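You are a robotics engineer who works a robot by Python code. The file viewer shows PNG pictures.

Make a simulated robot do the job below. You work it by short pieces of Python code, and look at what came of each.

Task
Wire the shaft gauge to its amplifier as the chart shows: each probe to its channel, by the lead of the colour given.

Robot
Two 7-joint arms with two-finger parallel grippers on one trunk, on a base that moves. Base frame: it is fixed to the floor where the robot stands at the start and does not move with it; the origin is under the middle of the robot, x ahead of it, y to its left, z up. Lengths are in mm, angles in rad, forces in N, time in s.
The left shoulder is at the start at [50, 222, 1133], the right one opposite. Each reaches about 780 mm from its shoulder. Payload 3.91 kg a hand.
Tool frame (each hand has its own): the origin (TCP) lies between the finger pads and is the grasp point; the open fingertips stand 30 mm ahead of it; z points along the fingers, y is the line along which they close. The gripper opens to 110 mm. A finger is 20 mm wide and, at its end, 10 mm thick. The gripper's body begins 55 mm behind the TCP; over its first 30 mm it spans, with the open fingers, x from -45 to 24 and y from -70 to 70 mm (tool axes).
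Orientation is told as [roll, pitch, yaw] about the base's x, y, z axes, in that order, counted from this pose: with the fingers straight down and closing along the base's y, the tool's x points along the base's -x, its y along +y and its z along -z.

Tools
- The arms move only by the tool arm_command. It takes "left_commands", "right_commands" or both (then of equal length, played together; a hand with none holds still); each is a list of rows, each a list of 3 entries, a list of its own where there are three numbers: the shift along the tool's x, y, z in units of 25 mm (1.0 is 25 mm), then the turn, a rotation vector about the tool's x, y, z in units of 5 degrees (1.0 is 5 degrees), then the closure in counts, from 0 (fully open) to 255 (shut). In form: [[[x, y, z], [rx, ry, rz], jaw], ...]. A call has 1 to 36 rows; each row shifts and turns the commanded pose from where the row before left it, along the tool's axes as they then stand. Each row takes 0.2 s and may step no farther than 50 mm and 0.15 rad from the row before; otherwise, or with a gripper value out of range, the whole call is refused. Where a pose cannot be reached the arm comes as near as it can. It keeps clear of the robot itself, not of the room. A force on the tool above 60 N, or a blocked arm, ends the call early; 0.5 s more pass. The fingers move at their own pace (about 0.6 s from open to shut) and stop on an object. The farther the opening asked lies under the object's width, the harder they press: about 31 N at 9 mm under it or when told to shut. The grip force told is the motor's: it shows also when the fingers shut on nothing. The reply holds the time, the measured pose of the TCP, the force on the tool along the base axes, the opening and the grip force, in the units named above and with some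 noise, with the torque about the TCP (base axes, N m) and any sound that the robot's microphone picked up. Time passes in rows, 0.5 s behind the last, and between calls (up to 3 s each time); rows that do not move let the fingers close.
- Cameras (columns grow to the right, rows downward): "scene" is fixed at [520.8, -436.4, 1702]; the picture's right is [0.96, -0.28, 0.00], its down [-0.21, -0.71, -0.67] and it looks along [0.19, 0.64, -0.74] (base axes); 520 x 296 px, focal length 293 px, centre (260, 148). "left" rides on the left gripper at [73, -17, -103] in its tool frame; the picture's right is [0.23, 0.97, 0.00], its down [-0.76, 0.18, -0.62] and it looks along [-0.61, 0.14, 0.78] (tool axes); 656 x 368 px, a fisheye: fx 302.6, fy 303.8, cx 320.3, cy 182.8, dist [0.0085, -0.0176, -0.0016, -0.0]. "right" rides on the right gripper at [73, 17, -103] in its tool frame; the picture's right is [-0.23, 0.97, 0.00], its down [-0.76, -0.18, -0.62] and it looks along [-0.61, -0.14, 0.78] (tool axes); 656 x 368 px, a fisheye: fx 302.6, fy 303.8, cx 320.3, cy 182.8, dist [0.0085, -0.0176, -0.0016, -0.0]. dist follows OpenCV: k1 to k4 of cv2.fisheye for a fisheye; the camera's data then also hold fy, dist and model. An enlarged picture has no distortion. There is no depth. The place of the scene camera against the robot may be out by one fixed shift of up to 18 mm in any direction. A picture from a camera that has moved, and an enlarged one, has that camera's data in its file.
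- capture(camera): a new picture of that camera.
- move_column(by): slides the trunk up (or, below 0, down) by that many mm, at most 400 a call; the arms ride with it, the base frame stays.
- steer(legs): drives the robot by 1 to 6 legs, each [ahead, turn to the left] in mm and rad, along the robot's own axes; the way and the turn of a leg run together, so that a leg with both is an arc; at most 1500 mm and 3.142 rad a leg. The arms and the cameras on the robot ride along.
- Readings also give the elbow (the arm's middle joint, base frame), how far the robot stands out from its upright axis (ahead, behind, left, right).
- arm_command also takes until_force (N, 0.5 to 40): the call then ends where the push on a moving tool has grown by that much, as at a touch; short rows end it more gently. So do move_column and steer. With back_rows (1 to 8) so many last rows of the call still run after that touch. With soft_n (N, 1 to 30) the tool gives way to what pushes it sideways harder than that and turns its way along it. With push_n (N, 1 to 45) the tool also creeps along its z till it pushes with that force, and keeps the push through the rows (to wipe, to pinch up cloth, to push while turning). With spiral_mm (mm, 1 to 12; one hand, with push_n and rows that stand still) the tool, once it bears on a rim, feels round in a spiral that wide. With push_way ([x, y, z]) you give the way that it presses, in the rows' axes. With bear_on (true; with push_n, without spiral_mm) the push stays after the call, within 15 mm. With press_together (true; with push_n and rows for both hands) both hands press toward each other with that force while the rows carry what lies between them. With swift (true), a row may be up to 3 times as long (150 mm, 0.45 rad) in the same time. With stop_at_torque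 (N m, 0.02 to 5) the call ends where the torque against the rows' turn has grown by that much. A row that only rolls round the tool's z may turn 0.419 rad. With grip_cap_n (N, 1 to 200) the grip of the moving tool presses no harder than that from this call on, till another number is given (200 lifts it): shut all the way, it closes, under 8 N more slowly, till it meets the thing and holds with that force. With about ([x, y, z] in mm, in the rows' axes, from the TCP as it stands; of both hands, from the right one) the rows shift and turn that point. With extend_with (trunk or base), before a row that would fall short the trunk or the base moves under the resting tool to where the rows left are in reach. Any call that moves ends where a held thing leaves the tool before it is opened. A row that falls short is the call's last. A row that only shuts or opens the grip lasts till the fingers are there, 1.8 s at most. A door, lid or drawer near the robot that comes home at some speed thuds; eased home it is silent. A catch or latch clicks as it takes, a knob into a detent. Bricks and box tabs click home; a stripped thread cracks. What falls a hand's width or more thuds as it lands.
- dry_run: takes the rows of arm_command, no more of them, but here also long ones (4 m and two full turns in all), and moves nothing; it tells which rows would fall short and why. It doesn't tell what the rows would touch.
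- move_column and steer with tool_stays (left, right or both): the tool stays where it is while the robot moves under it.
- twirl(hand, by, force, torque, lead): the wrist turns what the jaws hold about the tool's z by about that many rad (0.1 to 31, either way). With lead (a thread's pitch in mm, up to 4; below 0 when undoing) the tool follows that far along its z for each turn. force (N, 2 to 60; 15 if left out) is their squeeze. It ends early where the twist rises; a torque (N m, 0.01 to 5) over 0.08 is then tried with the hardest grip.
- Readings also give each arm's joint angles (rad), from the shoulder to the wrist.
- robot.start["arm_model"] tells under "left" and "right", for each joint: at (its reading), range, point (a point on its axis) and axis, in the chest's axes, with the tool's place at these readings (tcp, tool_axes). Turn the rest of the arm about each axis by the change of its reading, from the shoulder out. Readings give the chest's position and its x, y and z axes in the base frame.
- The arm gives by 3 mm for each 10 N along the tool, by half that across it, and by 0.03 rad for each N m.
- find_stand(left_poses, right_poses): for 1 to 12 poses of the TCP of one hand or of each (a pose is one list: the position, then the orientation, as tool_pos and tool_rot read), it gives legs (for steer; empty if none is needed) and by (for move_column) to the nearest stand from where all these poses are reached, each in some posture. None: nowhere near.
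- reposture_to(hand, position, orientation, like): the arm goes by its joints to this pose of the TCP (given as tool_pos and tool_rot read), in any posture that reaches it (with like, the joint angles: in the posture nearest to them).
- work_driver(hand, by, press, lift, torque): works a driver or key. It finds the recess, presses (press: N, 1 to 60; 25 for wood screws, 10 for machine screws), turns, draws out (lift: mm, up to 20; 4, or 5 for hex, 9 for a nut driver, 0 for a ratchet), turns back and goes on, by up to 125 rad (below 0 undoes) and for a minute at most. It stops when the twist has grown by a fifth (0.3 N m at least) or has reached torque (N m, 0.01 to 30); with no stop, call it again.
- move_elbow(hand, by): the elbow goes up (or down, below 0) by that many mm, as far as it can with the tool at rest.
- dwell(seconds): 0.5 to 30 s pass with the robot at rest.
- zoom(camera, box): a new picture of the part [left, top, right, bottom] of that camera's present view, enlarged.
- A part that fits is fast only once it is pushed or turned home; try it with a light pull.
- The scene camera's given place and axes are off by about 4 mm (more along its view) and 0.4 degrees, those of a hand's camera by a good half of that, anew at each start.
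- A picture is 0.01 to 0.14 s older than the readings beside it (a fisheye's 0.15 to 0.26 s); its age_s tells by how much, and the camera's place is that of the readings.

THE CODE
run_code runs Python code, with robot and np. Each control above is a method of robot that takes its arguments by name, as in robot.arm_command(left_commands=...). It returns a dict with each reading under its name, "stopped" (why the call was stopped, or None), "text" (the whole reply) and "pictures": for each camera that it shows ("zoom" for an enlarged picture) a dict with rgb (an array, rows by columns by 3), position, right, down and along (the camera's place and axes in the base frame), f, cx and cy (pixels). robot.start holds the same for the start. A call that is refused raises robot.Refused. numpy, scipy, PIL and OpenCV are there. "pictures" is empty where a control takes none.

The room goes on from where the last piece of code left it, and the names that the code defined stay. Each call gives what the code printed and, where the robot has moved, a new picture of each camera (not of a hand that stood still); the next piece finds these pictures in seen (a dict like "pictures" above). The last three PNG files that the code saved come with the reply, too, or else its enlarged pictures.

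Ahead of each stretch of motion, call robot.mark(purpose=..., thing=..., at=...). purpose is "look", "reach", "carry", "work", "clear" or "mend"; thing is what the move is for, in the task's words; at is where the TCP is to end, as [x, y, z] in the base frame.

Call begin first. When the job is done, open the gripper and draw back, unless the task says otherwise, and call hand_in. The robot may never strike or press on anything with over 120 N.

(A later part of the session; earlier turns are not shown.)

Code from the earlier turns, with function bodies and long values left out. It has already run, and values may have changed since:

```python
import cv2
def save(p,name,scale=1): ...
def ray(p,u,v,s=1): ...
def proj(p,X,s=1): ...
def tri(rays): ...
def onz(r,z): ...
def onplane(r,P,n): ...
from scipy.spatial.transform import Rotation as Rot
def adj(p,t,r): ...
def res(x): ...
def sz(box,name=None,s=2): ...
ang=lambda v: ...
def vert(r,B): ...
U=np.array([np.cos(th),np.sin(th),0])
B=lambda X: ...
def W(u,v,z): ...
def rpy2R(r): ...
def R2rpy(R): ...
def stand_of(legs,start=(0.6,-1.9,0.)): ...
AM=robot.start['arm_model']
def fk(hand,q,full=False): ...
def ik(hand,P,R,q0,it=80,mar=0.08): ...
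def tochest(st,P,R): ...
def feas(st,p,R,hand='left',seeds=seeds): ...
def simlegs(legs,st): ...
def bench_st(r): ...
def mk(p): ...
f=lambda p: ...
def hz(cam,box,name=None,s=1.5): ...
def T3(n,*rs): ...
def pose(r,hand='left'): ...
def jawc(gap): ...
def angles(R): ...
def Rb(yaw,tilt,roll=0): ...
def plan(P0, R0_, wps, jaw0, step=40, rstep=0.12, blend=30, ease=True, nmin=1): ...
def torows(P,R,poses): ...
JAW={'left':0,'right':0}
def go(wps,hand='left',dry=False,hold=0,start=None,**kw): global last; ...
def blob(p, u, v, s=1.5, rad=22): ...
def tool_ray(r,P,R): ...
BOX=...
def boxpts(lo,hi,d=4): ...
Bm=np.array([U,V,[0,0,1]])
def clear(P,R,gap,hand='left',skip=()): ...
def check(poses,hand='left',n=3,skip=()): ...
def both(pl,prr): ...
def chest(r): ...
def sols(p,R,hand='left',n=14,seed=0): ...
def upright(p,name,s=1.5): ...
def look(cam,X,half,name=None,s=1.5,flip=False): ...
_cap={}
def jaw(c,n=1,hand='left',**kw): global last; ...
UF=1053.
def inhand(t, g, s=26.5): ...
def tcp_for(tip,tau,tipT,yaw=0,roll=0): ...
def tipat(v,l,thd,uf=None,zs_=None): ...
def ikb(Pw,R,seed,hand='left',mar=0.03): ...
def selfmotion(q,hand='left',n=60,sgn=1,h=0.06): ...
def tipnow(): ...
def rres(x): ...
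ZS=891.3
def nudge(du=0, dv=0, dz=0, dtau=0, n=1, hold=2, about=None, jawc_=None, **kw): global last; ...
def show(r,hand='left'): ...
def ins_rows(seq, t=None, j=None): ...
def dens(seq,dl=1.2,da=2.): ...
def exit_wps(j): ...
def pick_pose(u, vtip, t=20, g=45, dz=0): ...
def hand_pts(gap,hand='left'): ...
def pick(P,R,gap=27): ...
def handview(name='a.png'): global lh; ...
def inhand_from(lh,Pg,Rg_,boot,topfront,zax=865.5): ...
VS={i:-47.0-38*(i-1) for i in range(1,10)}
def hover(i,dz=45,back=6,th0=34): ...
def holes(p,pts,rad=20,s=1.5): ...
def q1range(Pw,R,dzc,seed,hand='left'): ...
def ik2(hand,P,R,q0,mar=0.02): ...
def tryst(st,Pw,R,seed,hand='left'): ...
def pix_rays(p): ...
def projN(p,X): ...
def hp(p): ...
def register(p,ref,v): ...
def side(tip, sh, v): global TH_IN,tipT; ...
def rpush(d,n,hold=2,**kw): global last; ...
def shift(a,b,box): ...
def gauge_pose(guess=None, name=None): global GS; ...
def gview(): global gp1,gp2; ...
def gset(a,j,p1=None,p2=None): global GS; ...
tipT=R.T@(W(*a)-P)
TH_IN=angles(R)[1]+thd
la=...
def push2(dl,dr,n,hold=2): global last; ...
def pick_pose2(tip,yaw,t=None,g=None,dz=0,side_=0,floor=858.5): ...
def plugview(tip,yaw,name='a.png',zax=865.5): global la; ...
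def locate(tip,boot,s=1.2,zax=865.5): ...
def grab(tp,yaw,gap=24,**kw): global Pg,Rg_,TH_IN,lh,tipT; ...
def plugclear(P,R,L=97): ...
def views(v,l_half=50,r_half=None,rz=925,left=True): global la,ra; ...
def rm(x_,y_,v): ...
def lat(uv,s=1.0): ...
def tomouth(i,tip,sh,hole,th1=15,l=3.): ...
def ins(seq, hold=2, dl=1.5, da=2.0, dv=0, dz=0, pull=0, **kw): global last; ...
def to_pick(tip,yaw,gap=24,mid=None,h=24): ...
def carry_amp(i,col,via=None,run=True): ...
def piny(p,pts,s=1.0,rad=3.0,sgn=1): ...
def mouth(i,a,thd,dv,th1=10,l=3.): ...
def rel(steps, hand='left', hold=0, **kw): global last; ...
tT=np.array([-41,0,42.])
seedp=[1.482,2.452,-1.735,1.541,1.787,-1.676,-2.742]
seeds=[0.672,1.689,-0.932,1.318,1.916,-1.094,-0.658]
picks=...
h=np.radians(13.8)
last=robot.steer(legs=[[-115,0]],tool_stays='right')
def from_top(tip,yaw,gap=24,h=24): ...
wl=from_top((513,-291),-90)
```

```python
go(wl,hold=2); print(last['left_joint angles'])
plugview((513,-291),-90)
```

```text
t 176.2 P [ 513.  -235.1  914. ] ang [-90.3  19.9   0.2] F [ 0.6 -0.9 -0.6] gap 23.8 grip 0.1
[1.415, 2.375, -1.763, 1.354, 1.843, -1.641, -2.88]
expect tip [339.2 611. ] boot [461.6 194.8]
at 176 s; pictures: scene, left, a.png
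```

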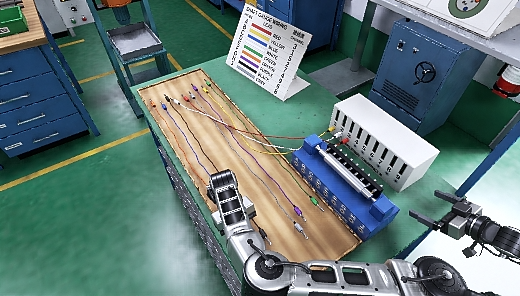

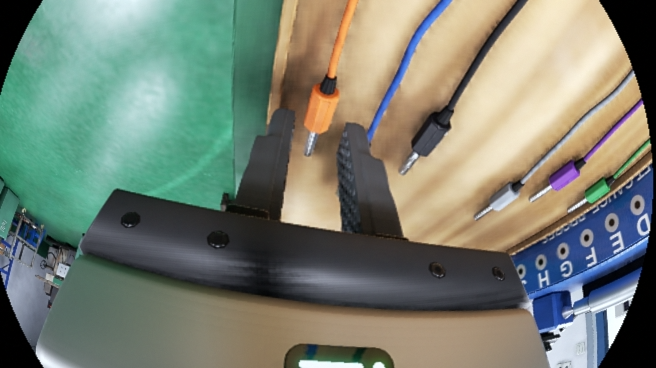

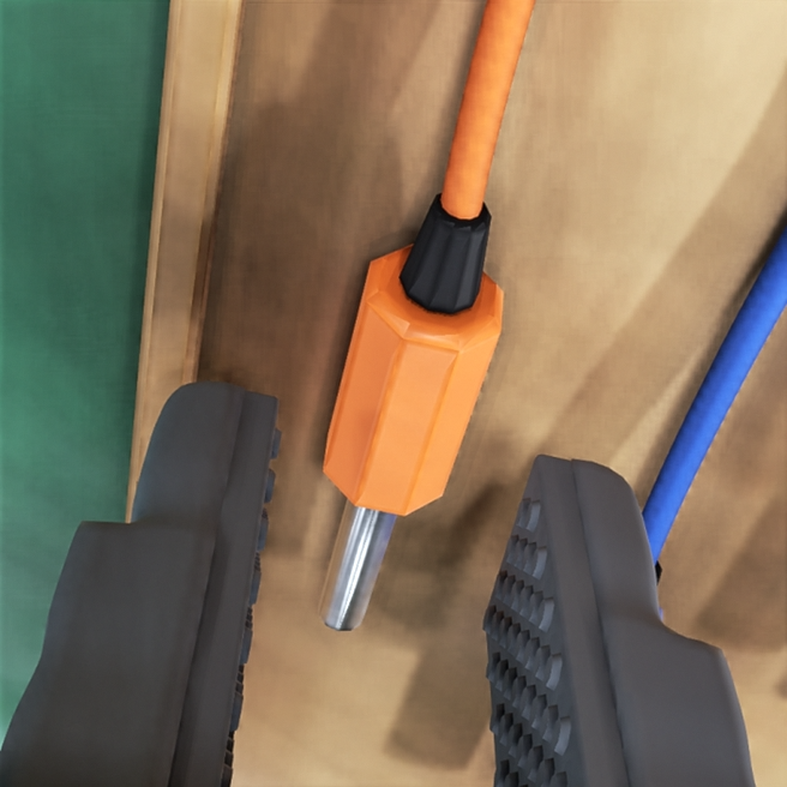

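```python
tp,yw=locate((338,620),(465,206))
for p,z in [((186,350),868),((205,200),868),((197,370),858.5),((215,200),858.5),((140,370),868),((157,180),868)]: print(p,B(onz(ray(la,*p,1.2),z)))
```

```text
tip [ 513.5 -292.1] yaw -90.4 len 67.8
(186, 350) [ 489.4 -248.4  868. ]
(205, 200) [ 489.5 -229.1  868. ]
(197, 370) [ 490.2 -260.4  858.5]
(215, 200) [ 489.8 -236.6  858.5]
(140, 370) [ 484.8 -252.7  868. ]
(157, 180) [ 484.8 -228.1  868. ]
at 176 s; pictures: none, as the robot has not moved
```

```python
BOX['tray']=([484,-432,853],[812,656,859.5]); BOX['rimF']=([484,-432,853],[490,656,868])
grab(tp,yw,gap=21)
carry_amp(4,'orange',run=False)
```

```text
t 177.3 P [ 513.1 -239.9  895.7] ang [-90.2  20.2  -0.2] F [ 0.  -0.9 -0.5] gap 21.1 grip 0.0
t 179.1 P [ 513.8 -235.   889.6] ang [-90.2  20.2  -0.2] F [0.2 0.3 0.6] gap 20.9 grip 0.0
    ["stopped in row 7 (left hand): the force on the tool changed by as much as was asked; the commanded pose now lies on the row's line, as far along as the tool got"]
t 179.9 P [ 513.3 -236.9  890.3] ang [-90.2  20.2  -0.2] F [-0.2  0.8  0.6] gap 12.9 grip 31.0
tipT [-43.2   0.   42.3] 20.16811438860497
clear [(23.1, 21, ('side', 'amp')), (38.8, 21, ('body', 'amp')), (39.2, 21, ('finger', 'probes'))]
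plug [(2.1, 'gauge'), (6.2, 'probes'), (6.9, 'amp')]
27 every row is in reach
at 180 s; pictures: scene, left, a.png
```

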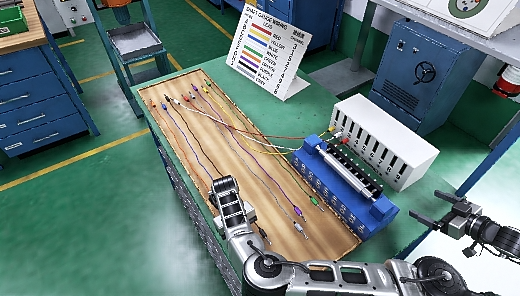

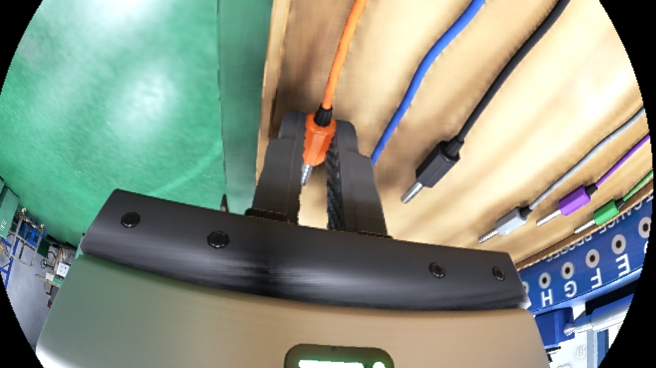

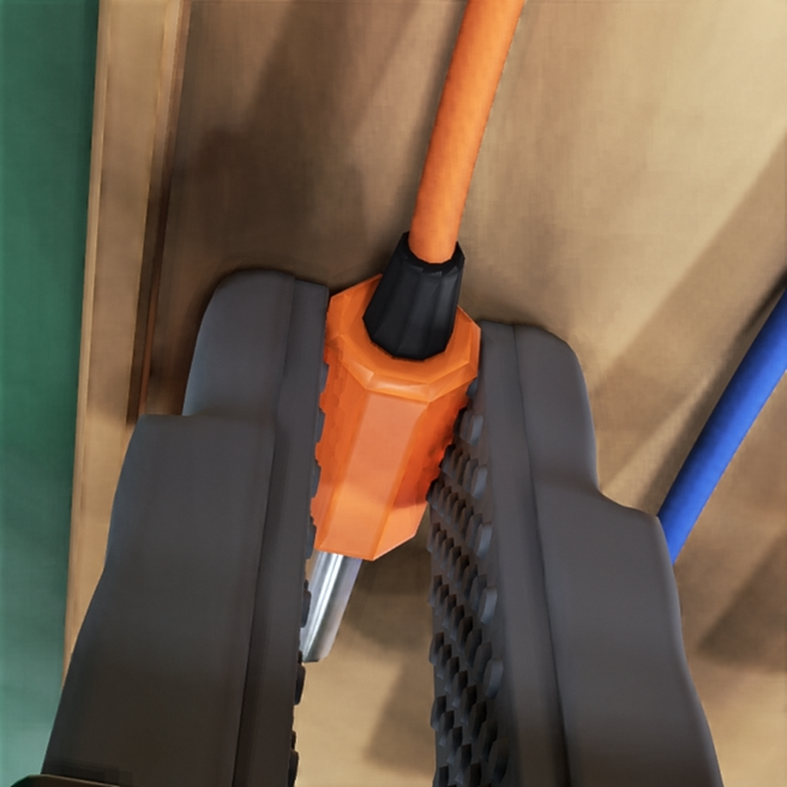

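```python
carry_amp(4,'orange')
```

```text
clear [(23.1, 21, ('side', 'amp')), (38.8, 21, ('body', 'amp')), (39.2, 21, ('finger', 'probes'))]
plug [(2.1, 'gauge'), (6.2, 'probes'), (6.9, 'amp')]
27 every row is in reach
t 184.4 P [ 993.8 -163.3 1050.1] ang [-0.1  6.3 -0.1] F [-0.5 -0.5  0. ] gap 12.9 grip 30.7
t 186.1 P [ 999.  -157.1  943.1] ang [-0.   6.2  0.2] F [ 0.1 -0.8 -0.2] gap 12.9 grip 31.0
[0.941, 1.162, -0.539, 1.023, 1.183, -1.71, -0.548] tip [1046.5 -157.   905.7]
reg [  0.8   0.  -10. ] right: tip [804.1 367.6] hole [864.5 450.9] px/mm 6.0 | left hole [333.9 313.5]
at 186 s; pictures: scene, left, a.png, b.png
```

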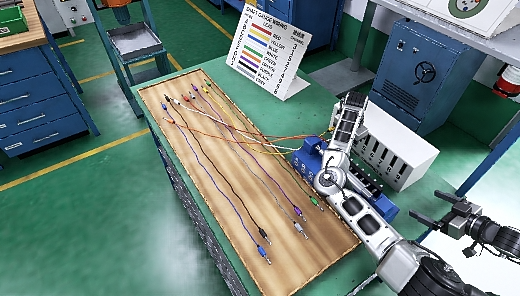

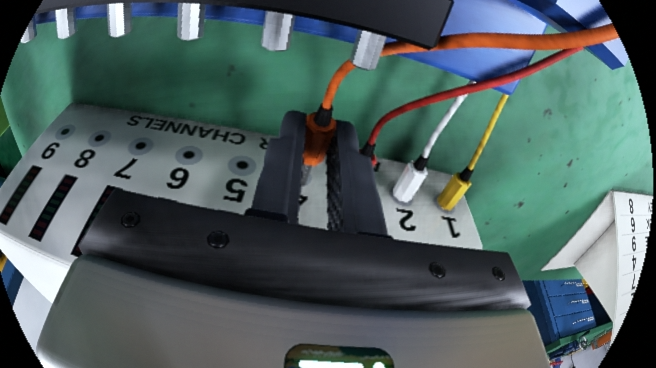

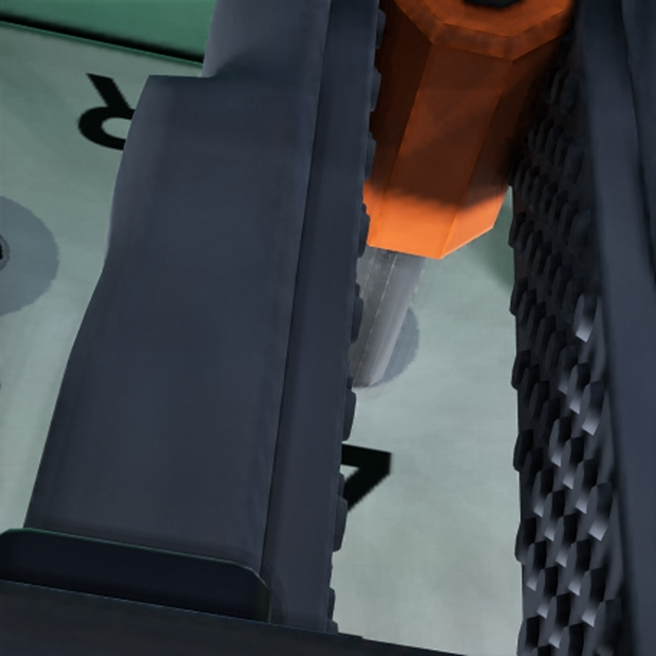

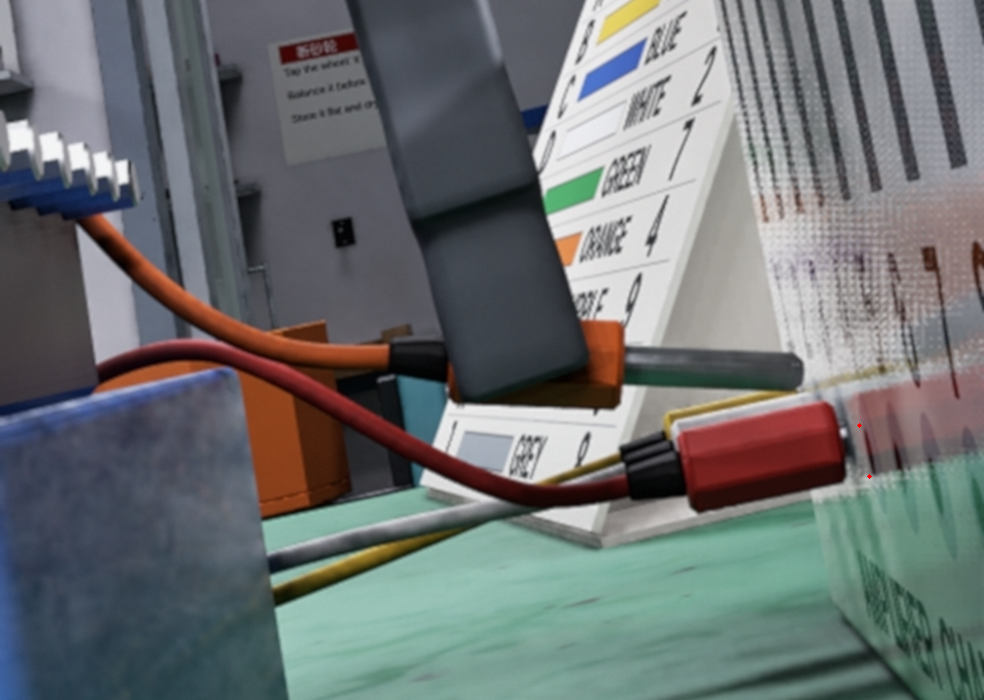

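```python
a,thd=side((803,372),(624,366),VS[4])
q=look('right',W(1045,VS[3],ZS),22,'c.png',s=1.4,flip=True)
q2=look('left',W(UF,VS[2],ZS),60,'d.png',s=1.4)
for p in [(845,440),(851,440),(690,475),(628,484)]: print(rm(*p,VS[3]))
```

```text
tip [1045.8 -161.   905.3] pitch 13.6 t 19.8 tipT [-42.5   0.   42.6]
[1054.1 -123.   890.7]
[1055.2 -123.   890.5]
[1026.5 -123.   890.6]
[1015.7 -123.   891.4]
at 186 s; pictures: c.png, d.png
```

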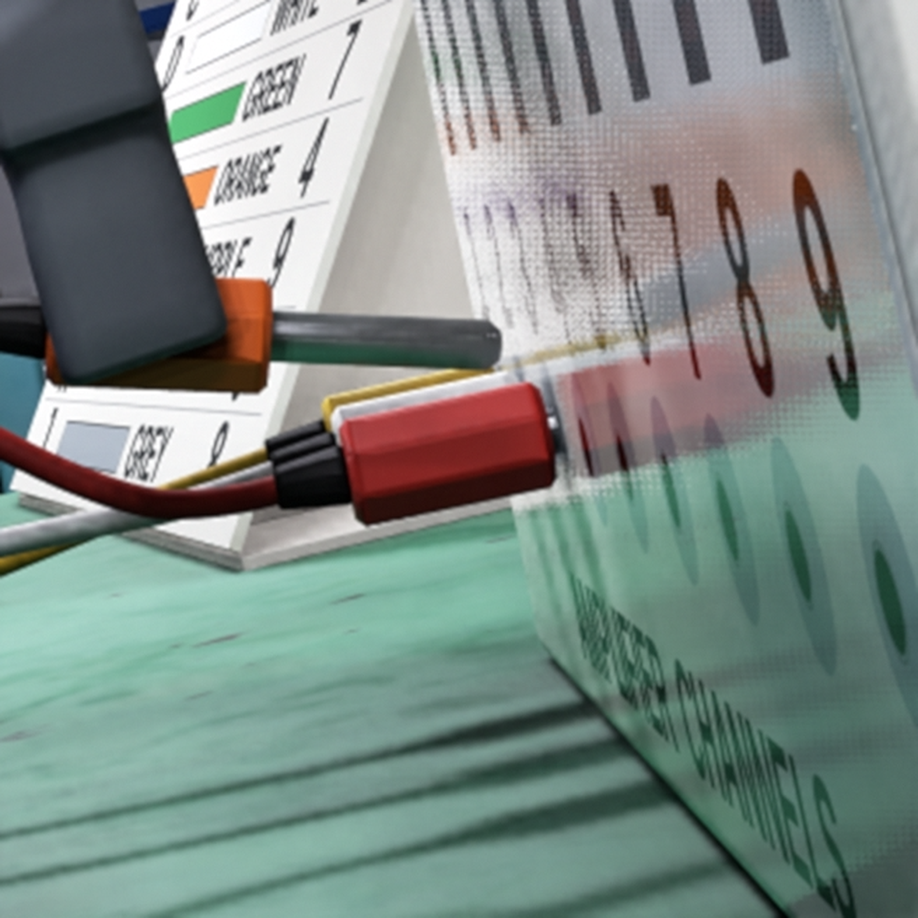

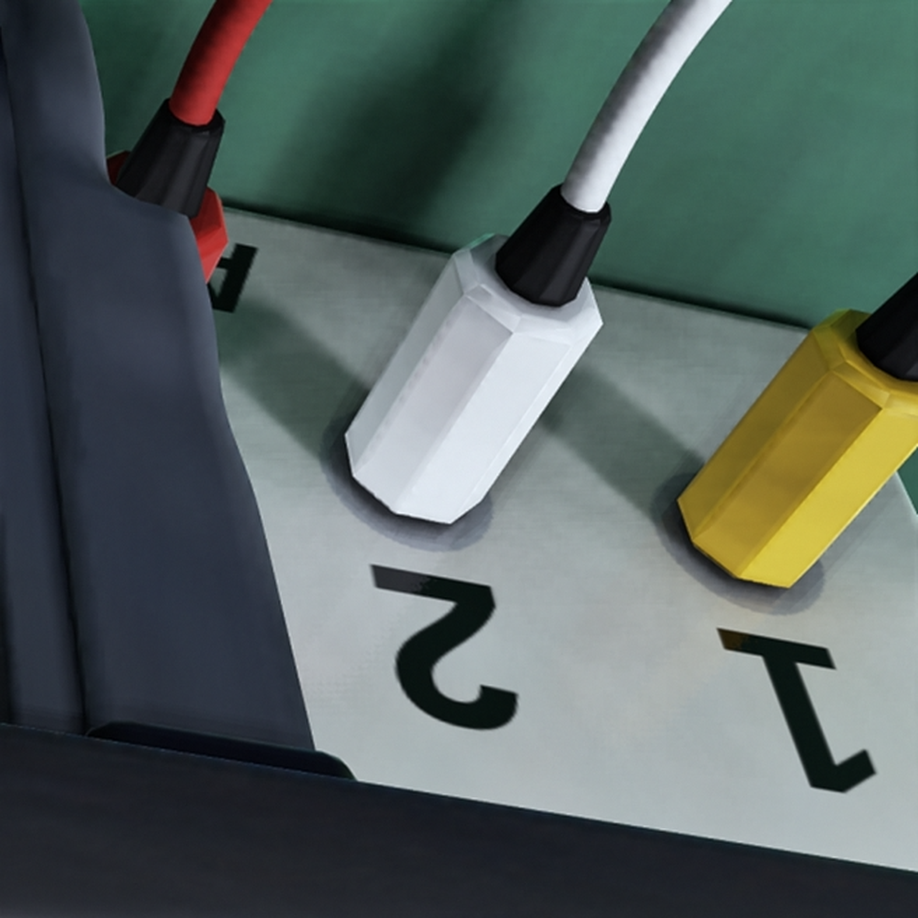

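```python
def holeoff(i,ks=(1,2),uf=None):
    # where socket i is, from its neighbours in the left camera; returns its bench position
    uf=UF+1.5 if uf is None else uf; out=[]
    for k in ks:
        X=W(uf,VS[i]-38*k,ZS); q=look('left',X,30); c=proj(q,X)
        g=np.asarray(q['rgb']).astype(float).mean(2); gs=cv2.GaussianBlur(g,(0,0),10)
        yy,xx=np.mgrid[:g.shape[0],:g.shape[1]]; gs[np.hypot(xx-c[0],yy-c[1])>85]=999; y0,x0=np.unravel_index(gs.argmin(),g.shape)
        b=blob(q,x0,y0,1,60); H=B(onplane(ray(q,*b),W(uf,0,0),U))+np.array([0,38*k,0]); out.append(H)
    print('socket from neighbours',[np.round(h,1).tolist() for h in out]); return out[0]
H=holeoff(4)
py=piny(la,[(383,378),(404,318),(426,262)]); P,R=pose(last); hy=(R.T@(W(*H)-P))[1]; print(py,hy)
```

```text
socket from neighbours [[1054.5, -161.0, 891.7], [1054.5, -161.1, 890.9]]
[-2.12, -2.11, -1.9] -4.025773057704695
at 186 s; pictures: 405_zoom.png, 406_zoom.png
```

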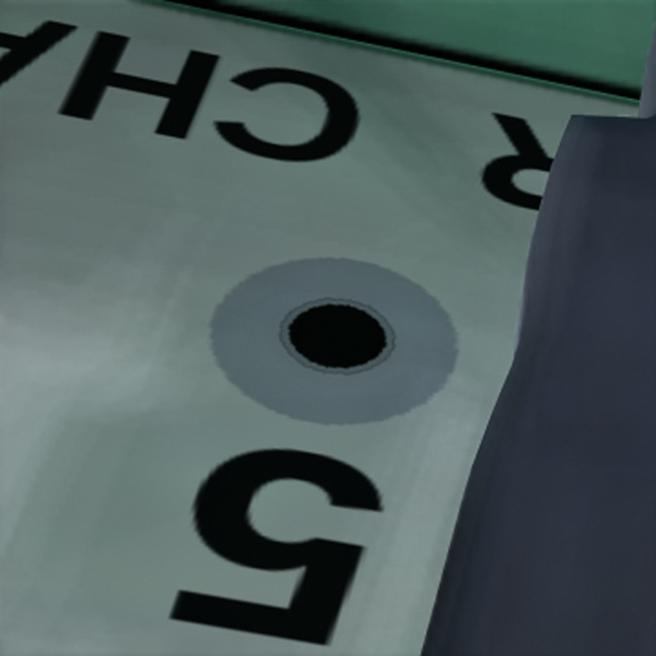

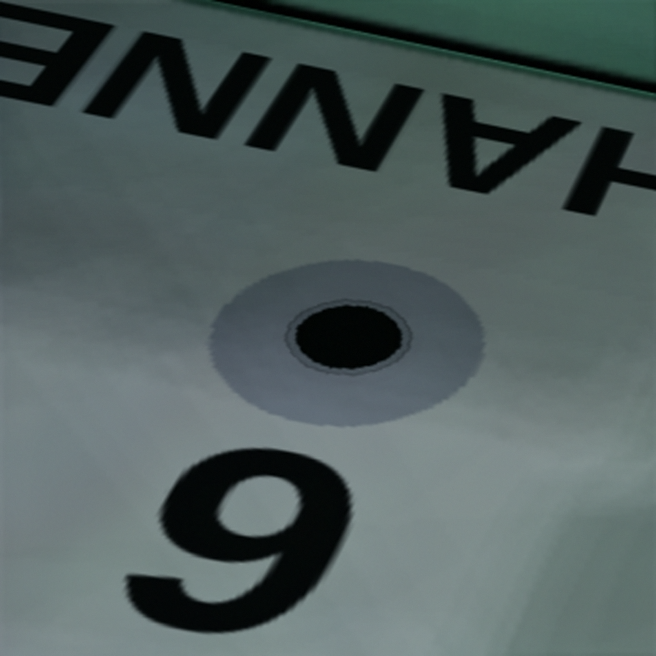

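```python
P,R=pose(last)
for p in (la,q2,_cap['left'][1]): print(np.round(R.T@(np.array(p['position'])-P),2))
mouth(4,a+np.array([-1,0,0.4]),thd,hy-np.mean(py))
```

```text
[  72.   -17.7 -103.5]
[  72.   -17.7 -103.5]
[  72.   -17.7 -103.5]
t 187.7 P [1001.9 -159.2  927.8] ang [-0.1  9.9  0.1] F [-0.2 -0.8 -0.4] gap 12.9 grip 31.2
   tip [1051.  -159.2  893.1] T [0.01, 0.02, -0.03]
reg [  0.9   0.  -11. ] right: tip [848.5 440.6] hole [864.1 449.7] px/mm 6.0 | left hole [333.4 304.8]
at 188 s; pictures: scene, left, a.png, b.png
```

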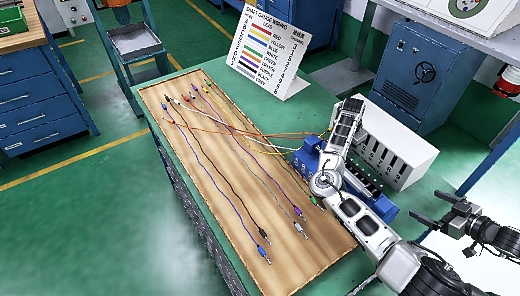

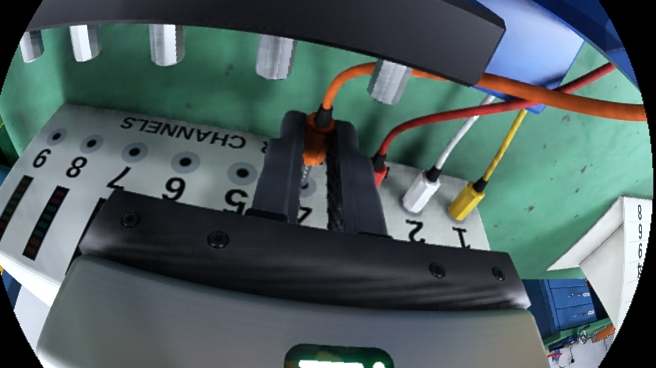

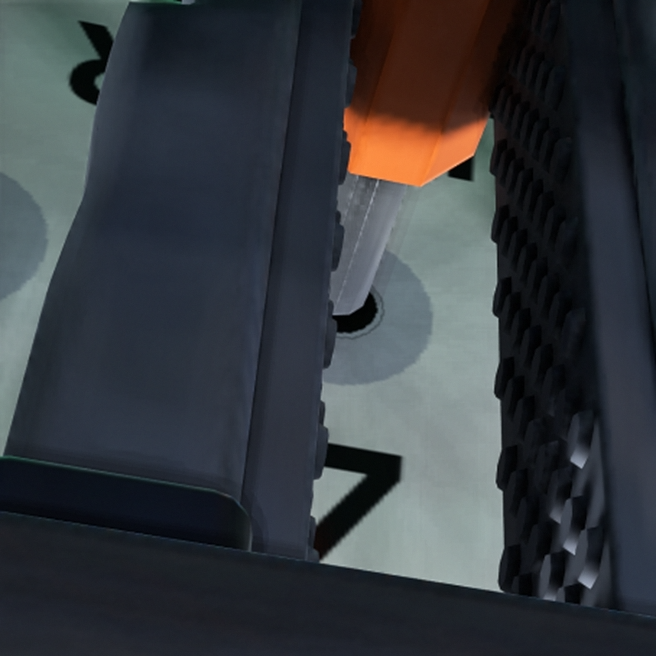

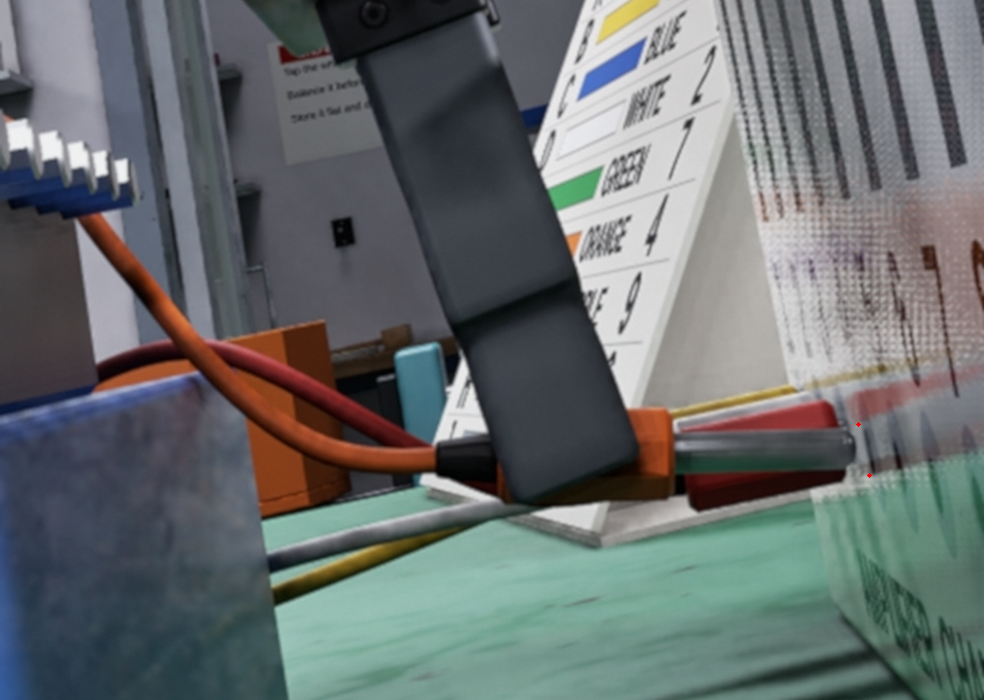

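```python
def ins2(l0,p0,dv=0,dz=0,dv2=1.0,dz2=-0.6,tmax=19.8,uforce=19,hand='left',yaw=0):
    # slide the plug in from depth l0 and pitch p0, levelling it on the way, and press home
    global last
    aT=np.array([-np.cos(np.radians(TH_IN)),0,np.sin(np.radians(TH_IN))]); G=tipT-49*aT
    kl=[l0,3,7,11,15,44]; kp=[p0,min(p0,8.5),min(p0,5),min(p0,2.2),0,0]
    ls=np.r_[np.arange(l0,15,1.6),np.arange(15.5,44,2.2)]; ps=[]
    for k,l in enumerate(ls):
        a=np.interp(l,kl,kp); f_=np.clip((l-3)/12,0,1); tau=min(TH_IN-a+0.5*f_,tmax)
        R=Rb(yaw,tau); X=Rot.from_euler('z',np.radians(yaw)).as_matrix()@(W(*tipat(0,l-49,a,0,0))+W(0,dv,dz)*min(1,k)+W(0,dv2,dz2)*f_)
        ps.append((X-R@G,R,JAW[hand]))
    last=robot.arm_command(**{hand+'_commands':torows(ps[0][0],ps[0][1],ps[1:])},until_force=uforce); show(last,hand)
    print('   T',[round(float(x),2) for x in Bm@np.array(last[hand+'_wrist_torque'])],len(ps)-1)
    return 'snap' in last['text']
def pulltest(hand='left',target=4.):
    F=(Bm@np.array(last[hand+'_wrist_force']))[0]; d=np.clip((target-F)/2.6,1.5,4.5)
    rel([(-d,0,0,0,2)],hand=hand,hold=2)
a,thd=side((854,447),(674,453),VS[4])
robot.mark(purpose='work',thing='orange lead into channel 4',at=list(W(1030,-159,918)))
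if ins2(-3.2,thd,dv=0.5,dz=-0.3): pulltest()
views(VS[4])
```

```text
tip [1051.5 -161.   892.1] pitch 10.1 t 20.0 tipT [-42.7   0.   43.7]
t 193.0 P [1029.6 -158.   916.1] ang [-0.2 19.   0. ] F [-5.7 -0.6 -0.9] gap 12.9 grip 30.8
    ['heard: snap', "stopped in row 24 (left hand): the force on the tool changed by as much as was asked; the commanded pose now lies on the row's line, as far along as the tool got"]
   T [-0.01, 0.14, -0.06] 24
t 194.1 P [1029.1 -158.4  916.2] ang [ 0.  20.1  0.1] F [ 3.8 -0.7  0.1] gap 12.9 grip 31.2
   T [-0.02, -0.09, -0.04]
reg [ 0.9  1.  -8. ] right: tip [1051.9  421. ] hole [866.7 454.1] px/mm 6.0 | left hole [331.2 306.6]
at 194 s; pictures: scene, left, a.png, b.png
```

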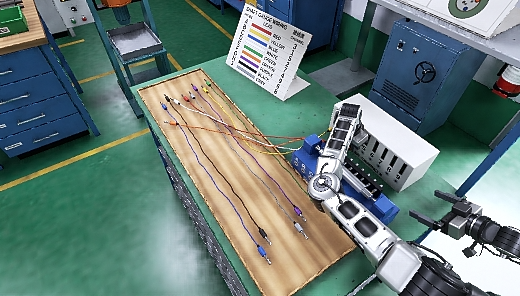

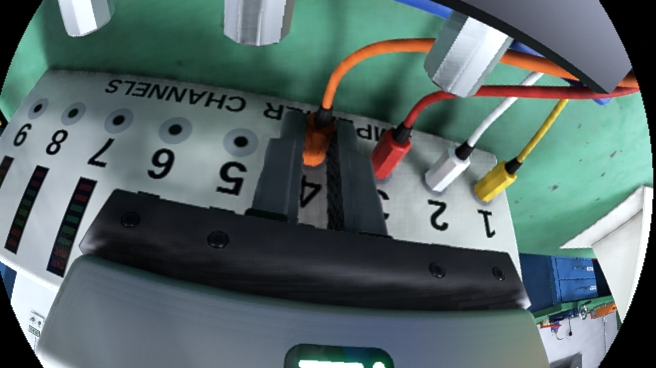

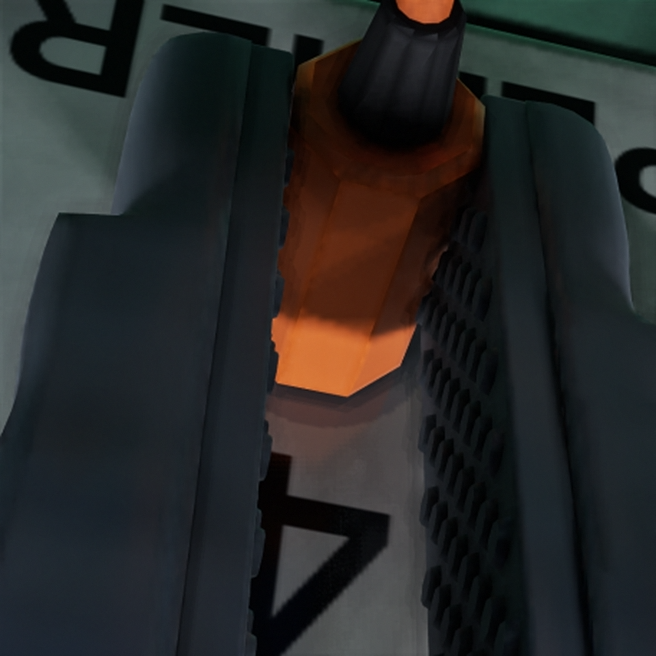

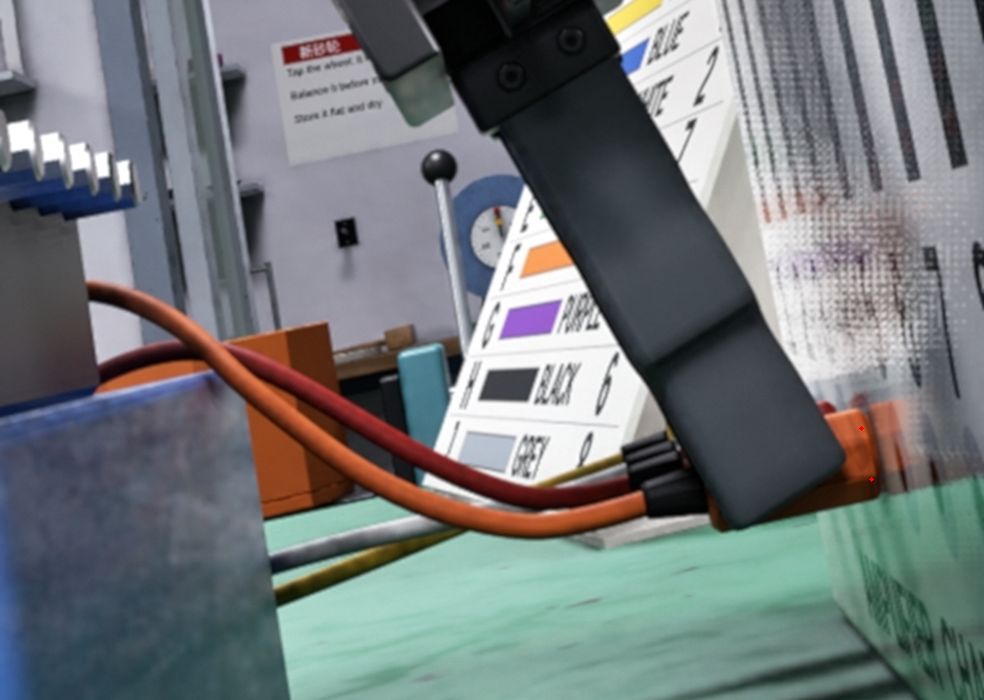

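```python
def next_pick(col,prev,tip,yaw=-90,gap=24,mid=None):
    wl=to_pick(tip,yaw,gap,mid); J0=JAW['left']; JAW['left']=jawc(24)
    check(plan(*pose(last),wl,jawc(24))[2:]); d=go(wl,dry=True); JAW['left']=J0
    if 'every row' not in d['text']: return
    robot.mark(purpose='clear',thing=prev,at=list(wl[1][0]))
    jaw(jawc(24),1); wl=to_pick(tip,yaw,gap,mid)
    robot.mark(purpose='reach',thing=f'{col} lead, amplifier end',at=list(pick_pose2(tip,yaw)[0]))
    go(wl,hold=2); print(last['left_joint angles']); plugview(tip,yaw)
next_pick('blue','orange lead in channel 4',(547,-336))
```

```text
clear [(15.5, 0, ('finger', 'amp')), (23.2, 20, ('finger', 'tray')), (29.7, 20, ('finger', 'table'))]
23 every row is in reach
t 195.0 P [1026.8 -158.6  916.9] ang [ 0.1 20.1  0.1] F [-0.4 -0.1  0.1] gap 23.9 grip 0.1
t 200.1 P [ 546.8 -280.9  915.3] ang [-89.8  19.7  -0.2] F [0.3 0.3 0.5] gap 23.9 grip 0.0
[1.452, 2.498, -1.731, 1.656, 1.799, -1.641, -2.679]
expect tip [335.5 609.5] boot [462.2 198.4]
at 200 s; pictures: scene, left, a.png
```

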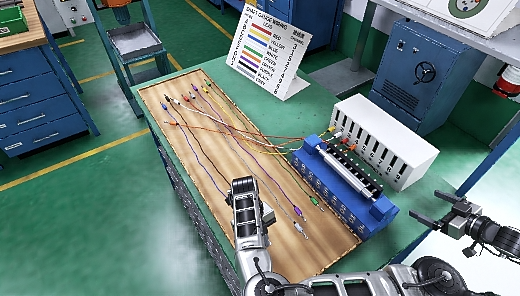

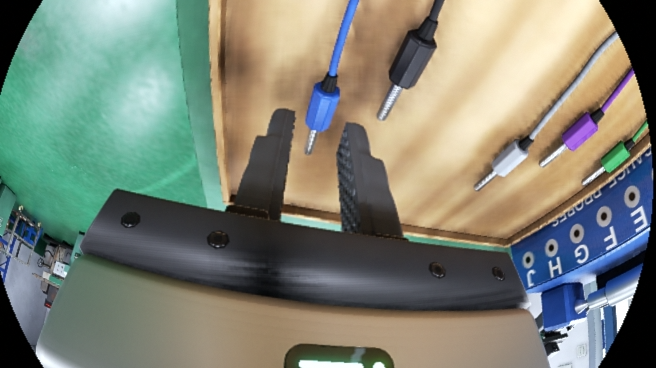

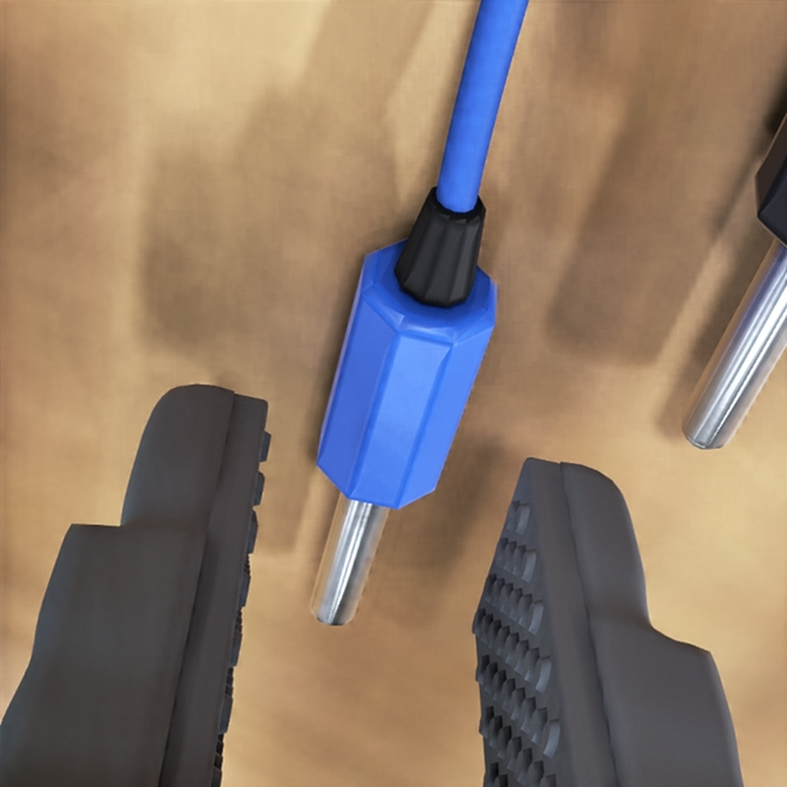

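```python
tp,yw=locate((330,615),(459,200))
grab(tp,yw,gap=24); save(lh,'g.png',0.8)
if abs(last['left_finger_gap']-13)<0.6: carry_amp(5,'blue')
```

```text
tip [ 546.8 -336.3] yaw -90.2 len 68.2
t 201.1 P [ 547.6 -281.7  896. ] ang [-90.4  19.9   0.2] F [-0.3 -0.4 -0.6] gap 23.9 grip 0.1
t 203.1 P [ 546.8 -280.2  889.7] ang [-90.5  19.9   0.1] F [-0.1  0.4 -0.4] gap 23.9 grip 0.0
    ["stopped in row 7 (left hand): the force on the tool changed by as much as was asked; the commanded pose now lies on the row's line, as far along as the tool got"]
t 203.8 P [ 546.8 -280.2  889.7] ang [-90.5  19.9   0.1] F [ 0.5 -0.8  0.3] gap 12.9 grip 30.7
tipT [-44.4   0.   41.9] 19.938931270552654
clear [(23.3, 20, ('side', 'amp')), (38.3, 20, ('finger', 'probes')), (39.1, 20, ('finger', 'gauge'))]
plug [(2.1, 'gauge'), (6.5, 'probes'), (6.9, 'amp')]
26 every row is in reach
t 208.1 P [ 994.7 -198.8 1048.5] ang [-0.1  5.5 -0.2] F [ 0.8  0.7 -0.3] gap 12.9 grip 30.8
t 209.8 P [ 995.4 -197.   942.1] ang [-0.3  6.1  0. ] F [-0.1  1.1 -0.5] gap 12.9 grip 30.6
[0.824, 1.264, -0.572, 1.267, 1.326, -1.665, -0.368] tip [1044.  -197.2  905.2]
reg [  0.9  -2.  -11. ] right: tip [786.7 369.4] hole [859.7 445.8] px/mm 5.9 | left hole [332.5 309.8]
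at 210 s; pictures: scene, left, g.png, a.png, b.png
```

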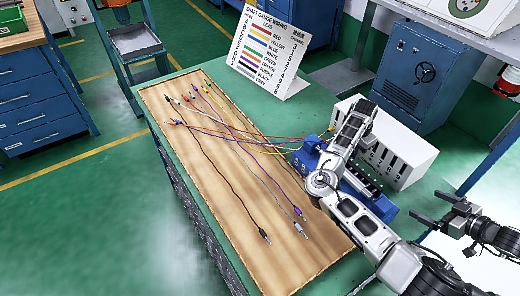

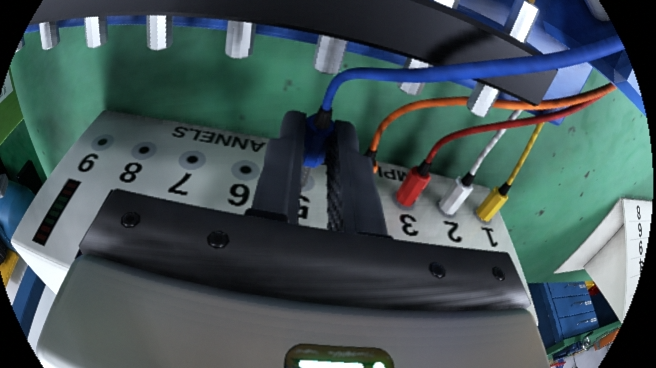

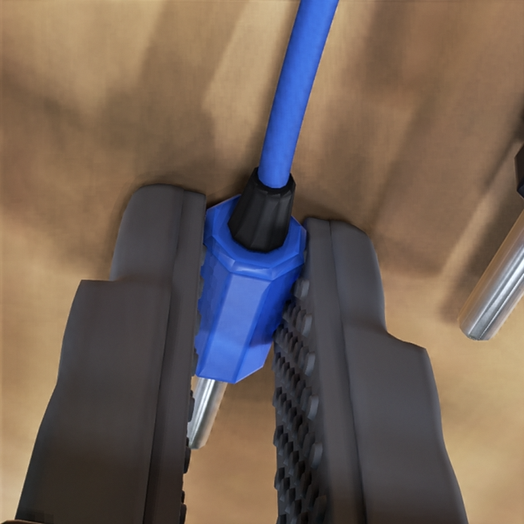

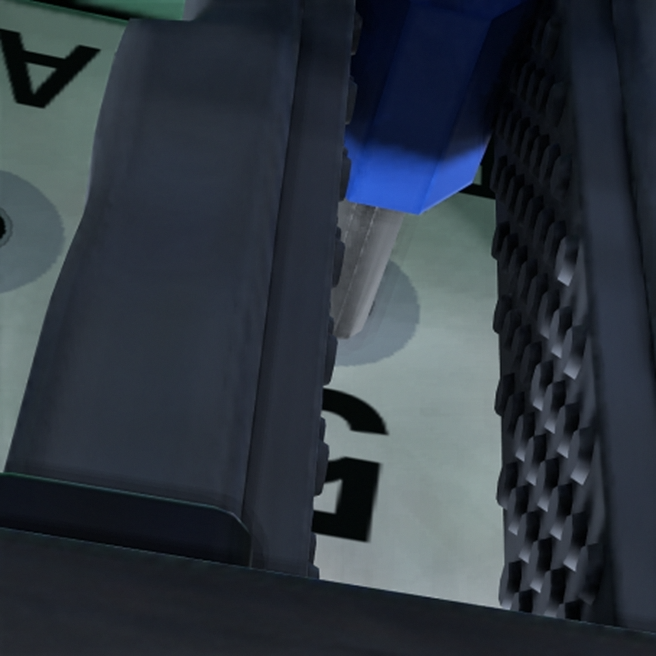

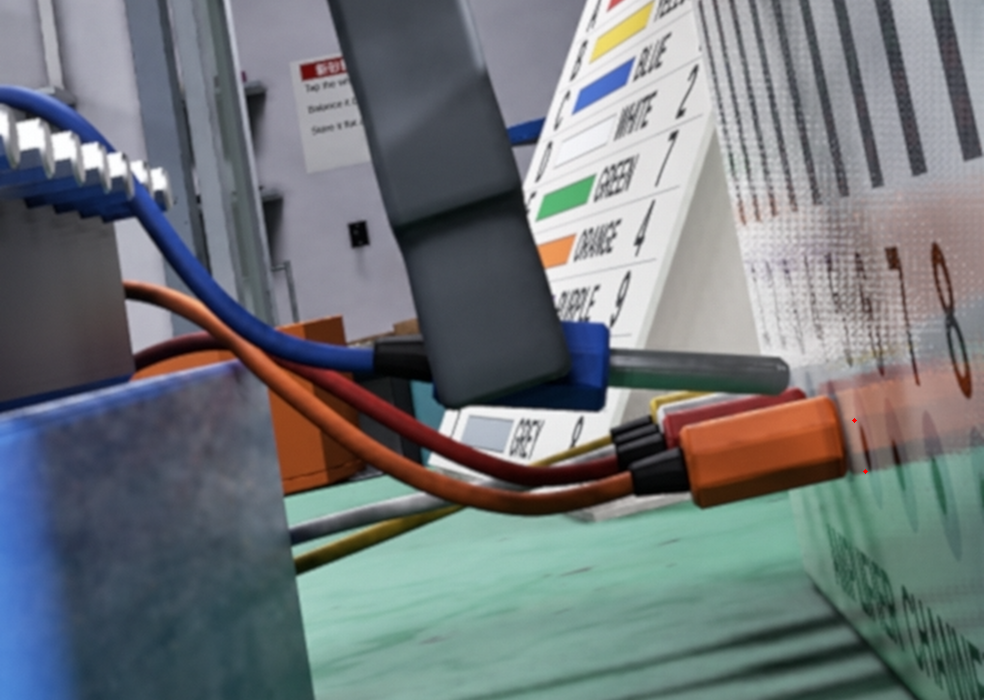

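```python
def tomouth2(i,tip,sh,edge,ks=(1,)):
    a,thd=side(tip,sh,VS[i]); H=holeoff(i,ks); py=piny(la,edge); P,R=pose(last); hy=(R.T@(W(*H)-P))[1]; print(py,round(hy,2))
    mouth(i,a+np.array([-1,0,0.4]),thd,hy-np.mean(py)+0.3)
tomouth2(5,(790,376),(609,368),[(364,330),(385,270),(405,215)])
```

```text
tip [1044.2 -199.   904.2] pitch 14.3 t 20.4 tipT [-44.4   0.   42.9]
socket from neighbours [[1054.5, -199.8, 888.5]]
[-2.79, -2.85, -2.83] -2.56
t 211.2 P [1001.4 -198.8  924.1] ang [ 0.  10.3  0.2] F [1.4 0.9 0.7] gap 12.9 grip 30.5
   tip [1052.8 -198.6  889.8] T [-0.01, 0.0, -0.01]
reg [ 0.9 -1.  -9. ] right: tip [862.1 458.2] hole [861.5 448.8] px/mm 5.9 | left hole [332.9 303.1]
at 211 s; pictures: scene, left, a.png, b.png
```

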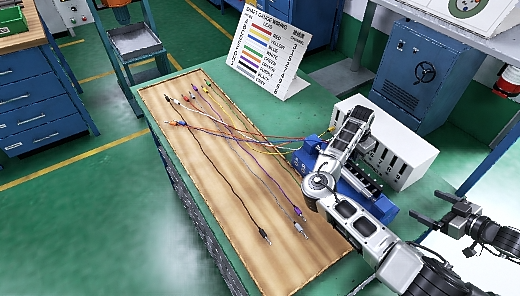

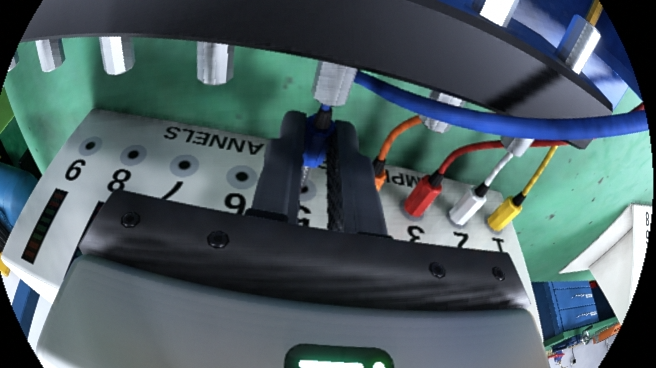

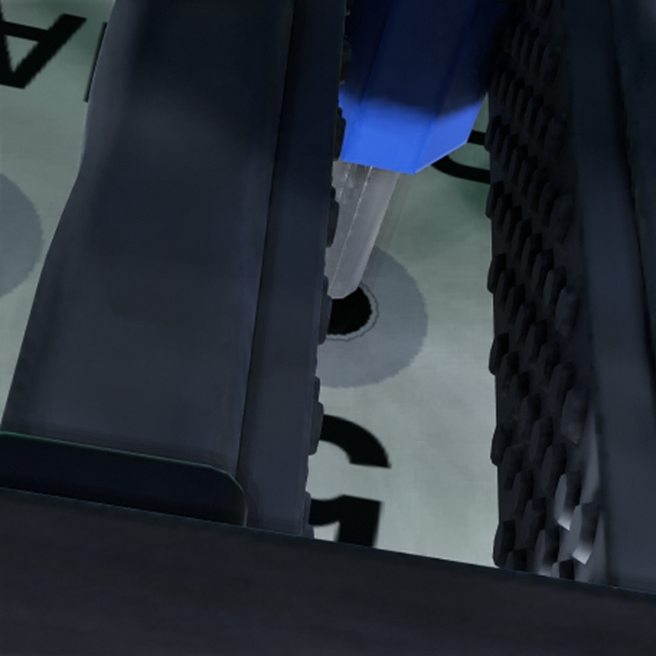

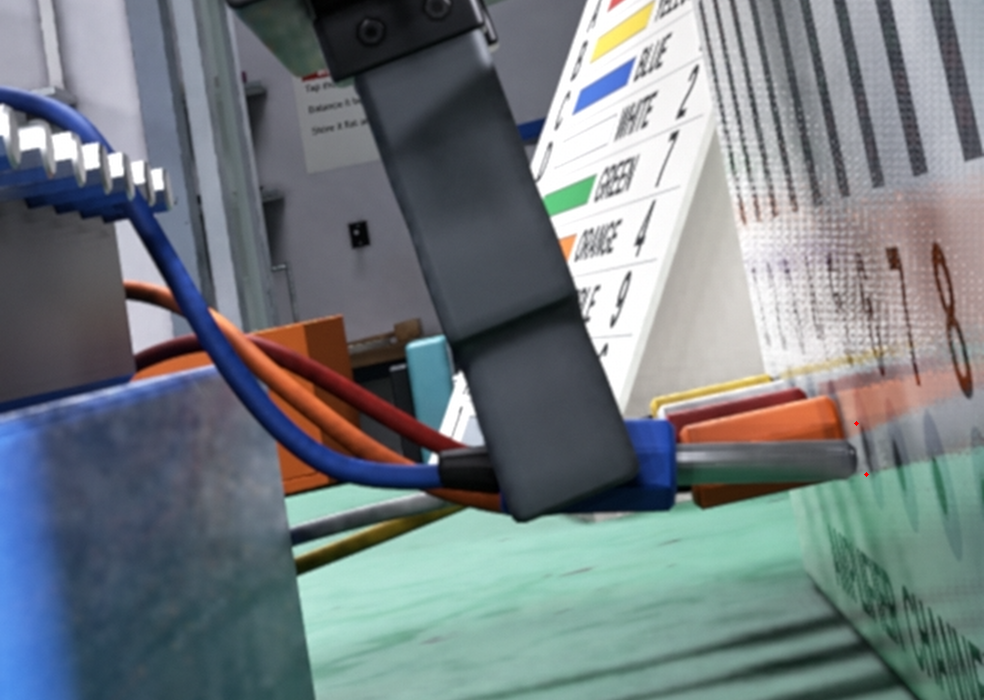

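```python
def ins2(l0,p0,dv=0,dz=0,dv2=1.0,dz2=-0.6,tmax=19.8,uforce=19,hand='left',yaw=0):
    # slide the plug in from depth l0 and pitch p0, levelling it on the way, and press home
    global last
    aT=np.array([-np.cos(np.radians(TH_IN)),0,np.sin(np.radians(TH_IN))]); G=tipT-49*aT
    kl=[l0,3,7,11,15,44]; kp=[p0,min(p0,8.5),min(p0,5),min(p0,2.2),0,0]
    ls=np.r_[l0,l0+0.2,np.arange(l0+0.8,15,1.6),np.arange(15.5,44,2.2)]; ps=[]
    for k,l in enumerate(ls):
        a=np.interp(l,kl,kp); f_=np.clip((l-3)/12,0,1); tau=min(TH_IN-a+0.5*f_,tmax)
        R=Rb(yaw,tau); X=Rot.from_euler('z',np.radians(yaw)).as_matrix()@(W(*tipat(0,l-49,a,0,0))+W(0,dv,dz)*min(1,k)+W(0,dv2,dz2)*f_)
        ps.append((X-R@G,R,JAW[hand]))
    last=robot.arm_command(**{hand+'_commands':torows(ps[0][0],ps[0][1],ps[1:])},until_force=uforce); show(last,hand)
    print('   T',[round(float(x),2) for x in Bm@np.array(last[hand+'_wrist_torque'])],len(ps)-1)
    return 'snap' in last['text']
def seat(i,col,tip,sh,dv,dz=None):
    a,thd=side(tip,sh,VS[i]); l0=a[0]-UF-1.5
    dz=(ZS-0.2-l0*np.sin(np.radians(thd)))-a[2] if dz is None else dz; print('l0',round(l0,1),'dz',round(dz,1))
    robot.mark(purpose='work',thing=f'{col} lead into channel {i}',at=list(W(1030,VS[i]+2,917)))
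    if ins2(l0,thd,dv=dv,dz=dz): pulltest()
    views(VS[i])
seat(5,'blue',(856,459),(677,465),1.7)
```

```text
tip [1051.8 -199.   890. ] pitch 10.2 t 20.5 tipT [-43.4   0.   42.6]
l0 -2.7 dz 1.6
t 215.6 P [1018.2 -196.8  917. ] ang [-0.5 18.8 -0.2] F [-6.2 -1.3 -1.7] gap 12.9 grip 31.1
    ["stopped in row 19 (left hand): the force on the tool changed by as much as was asked; the commanded pose now lies on the row's line, as far along as the tool got"]
   T [-0.05, 0.13, -0.07] 25
reg [  0.8  -3.  -10. ] right: tip [976.6 424. ] hole [858.3 447.2] px/mm 5.9 | left hole [332.5 303.6]
at 216 s; pictures: scene, left, a.png, b.png
```

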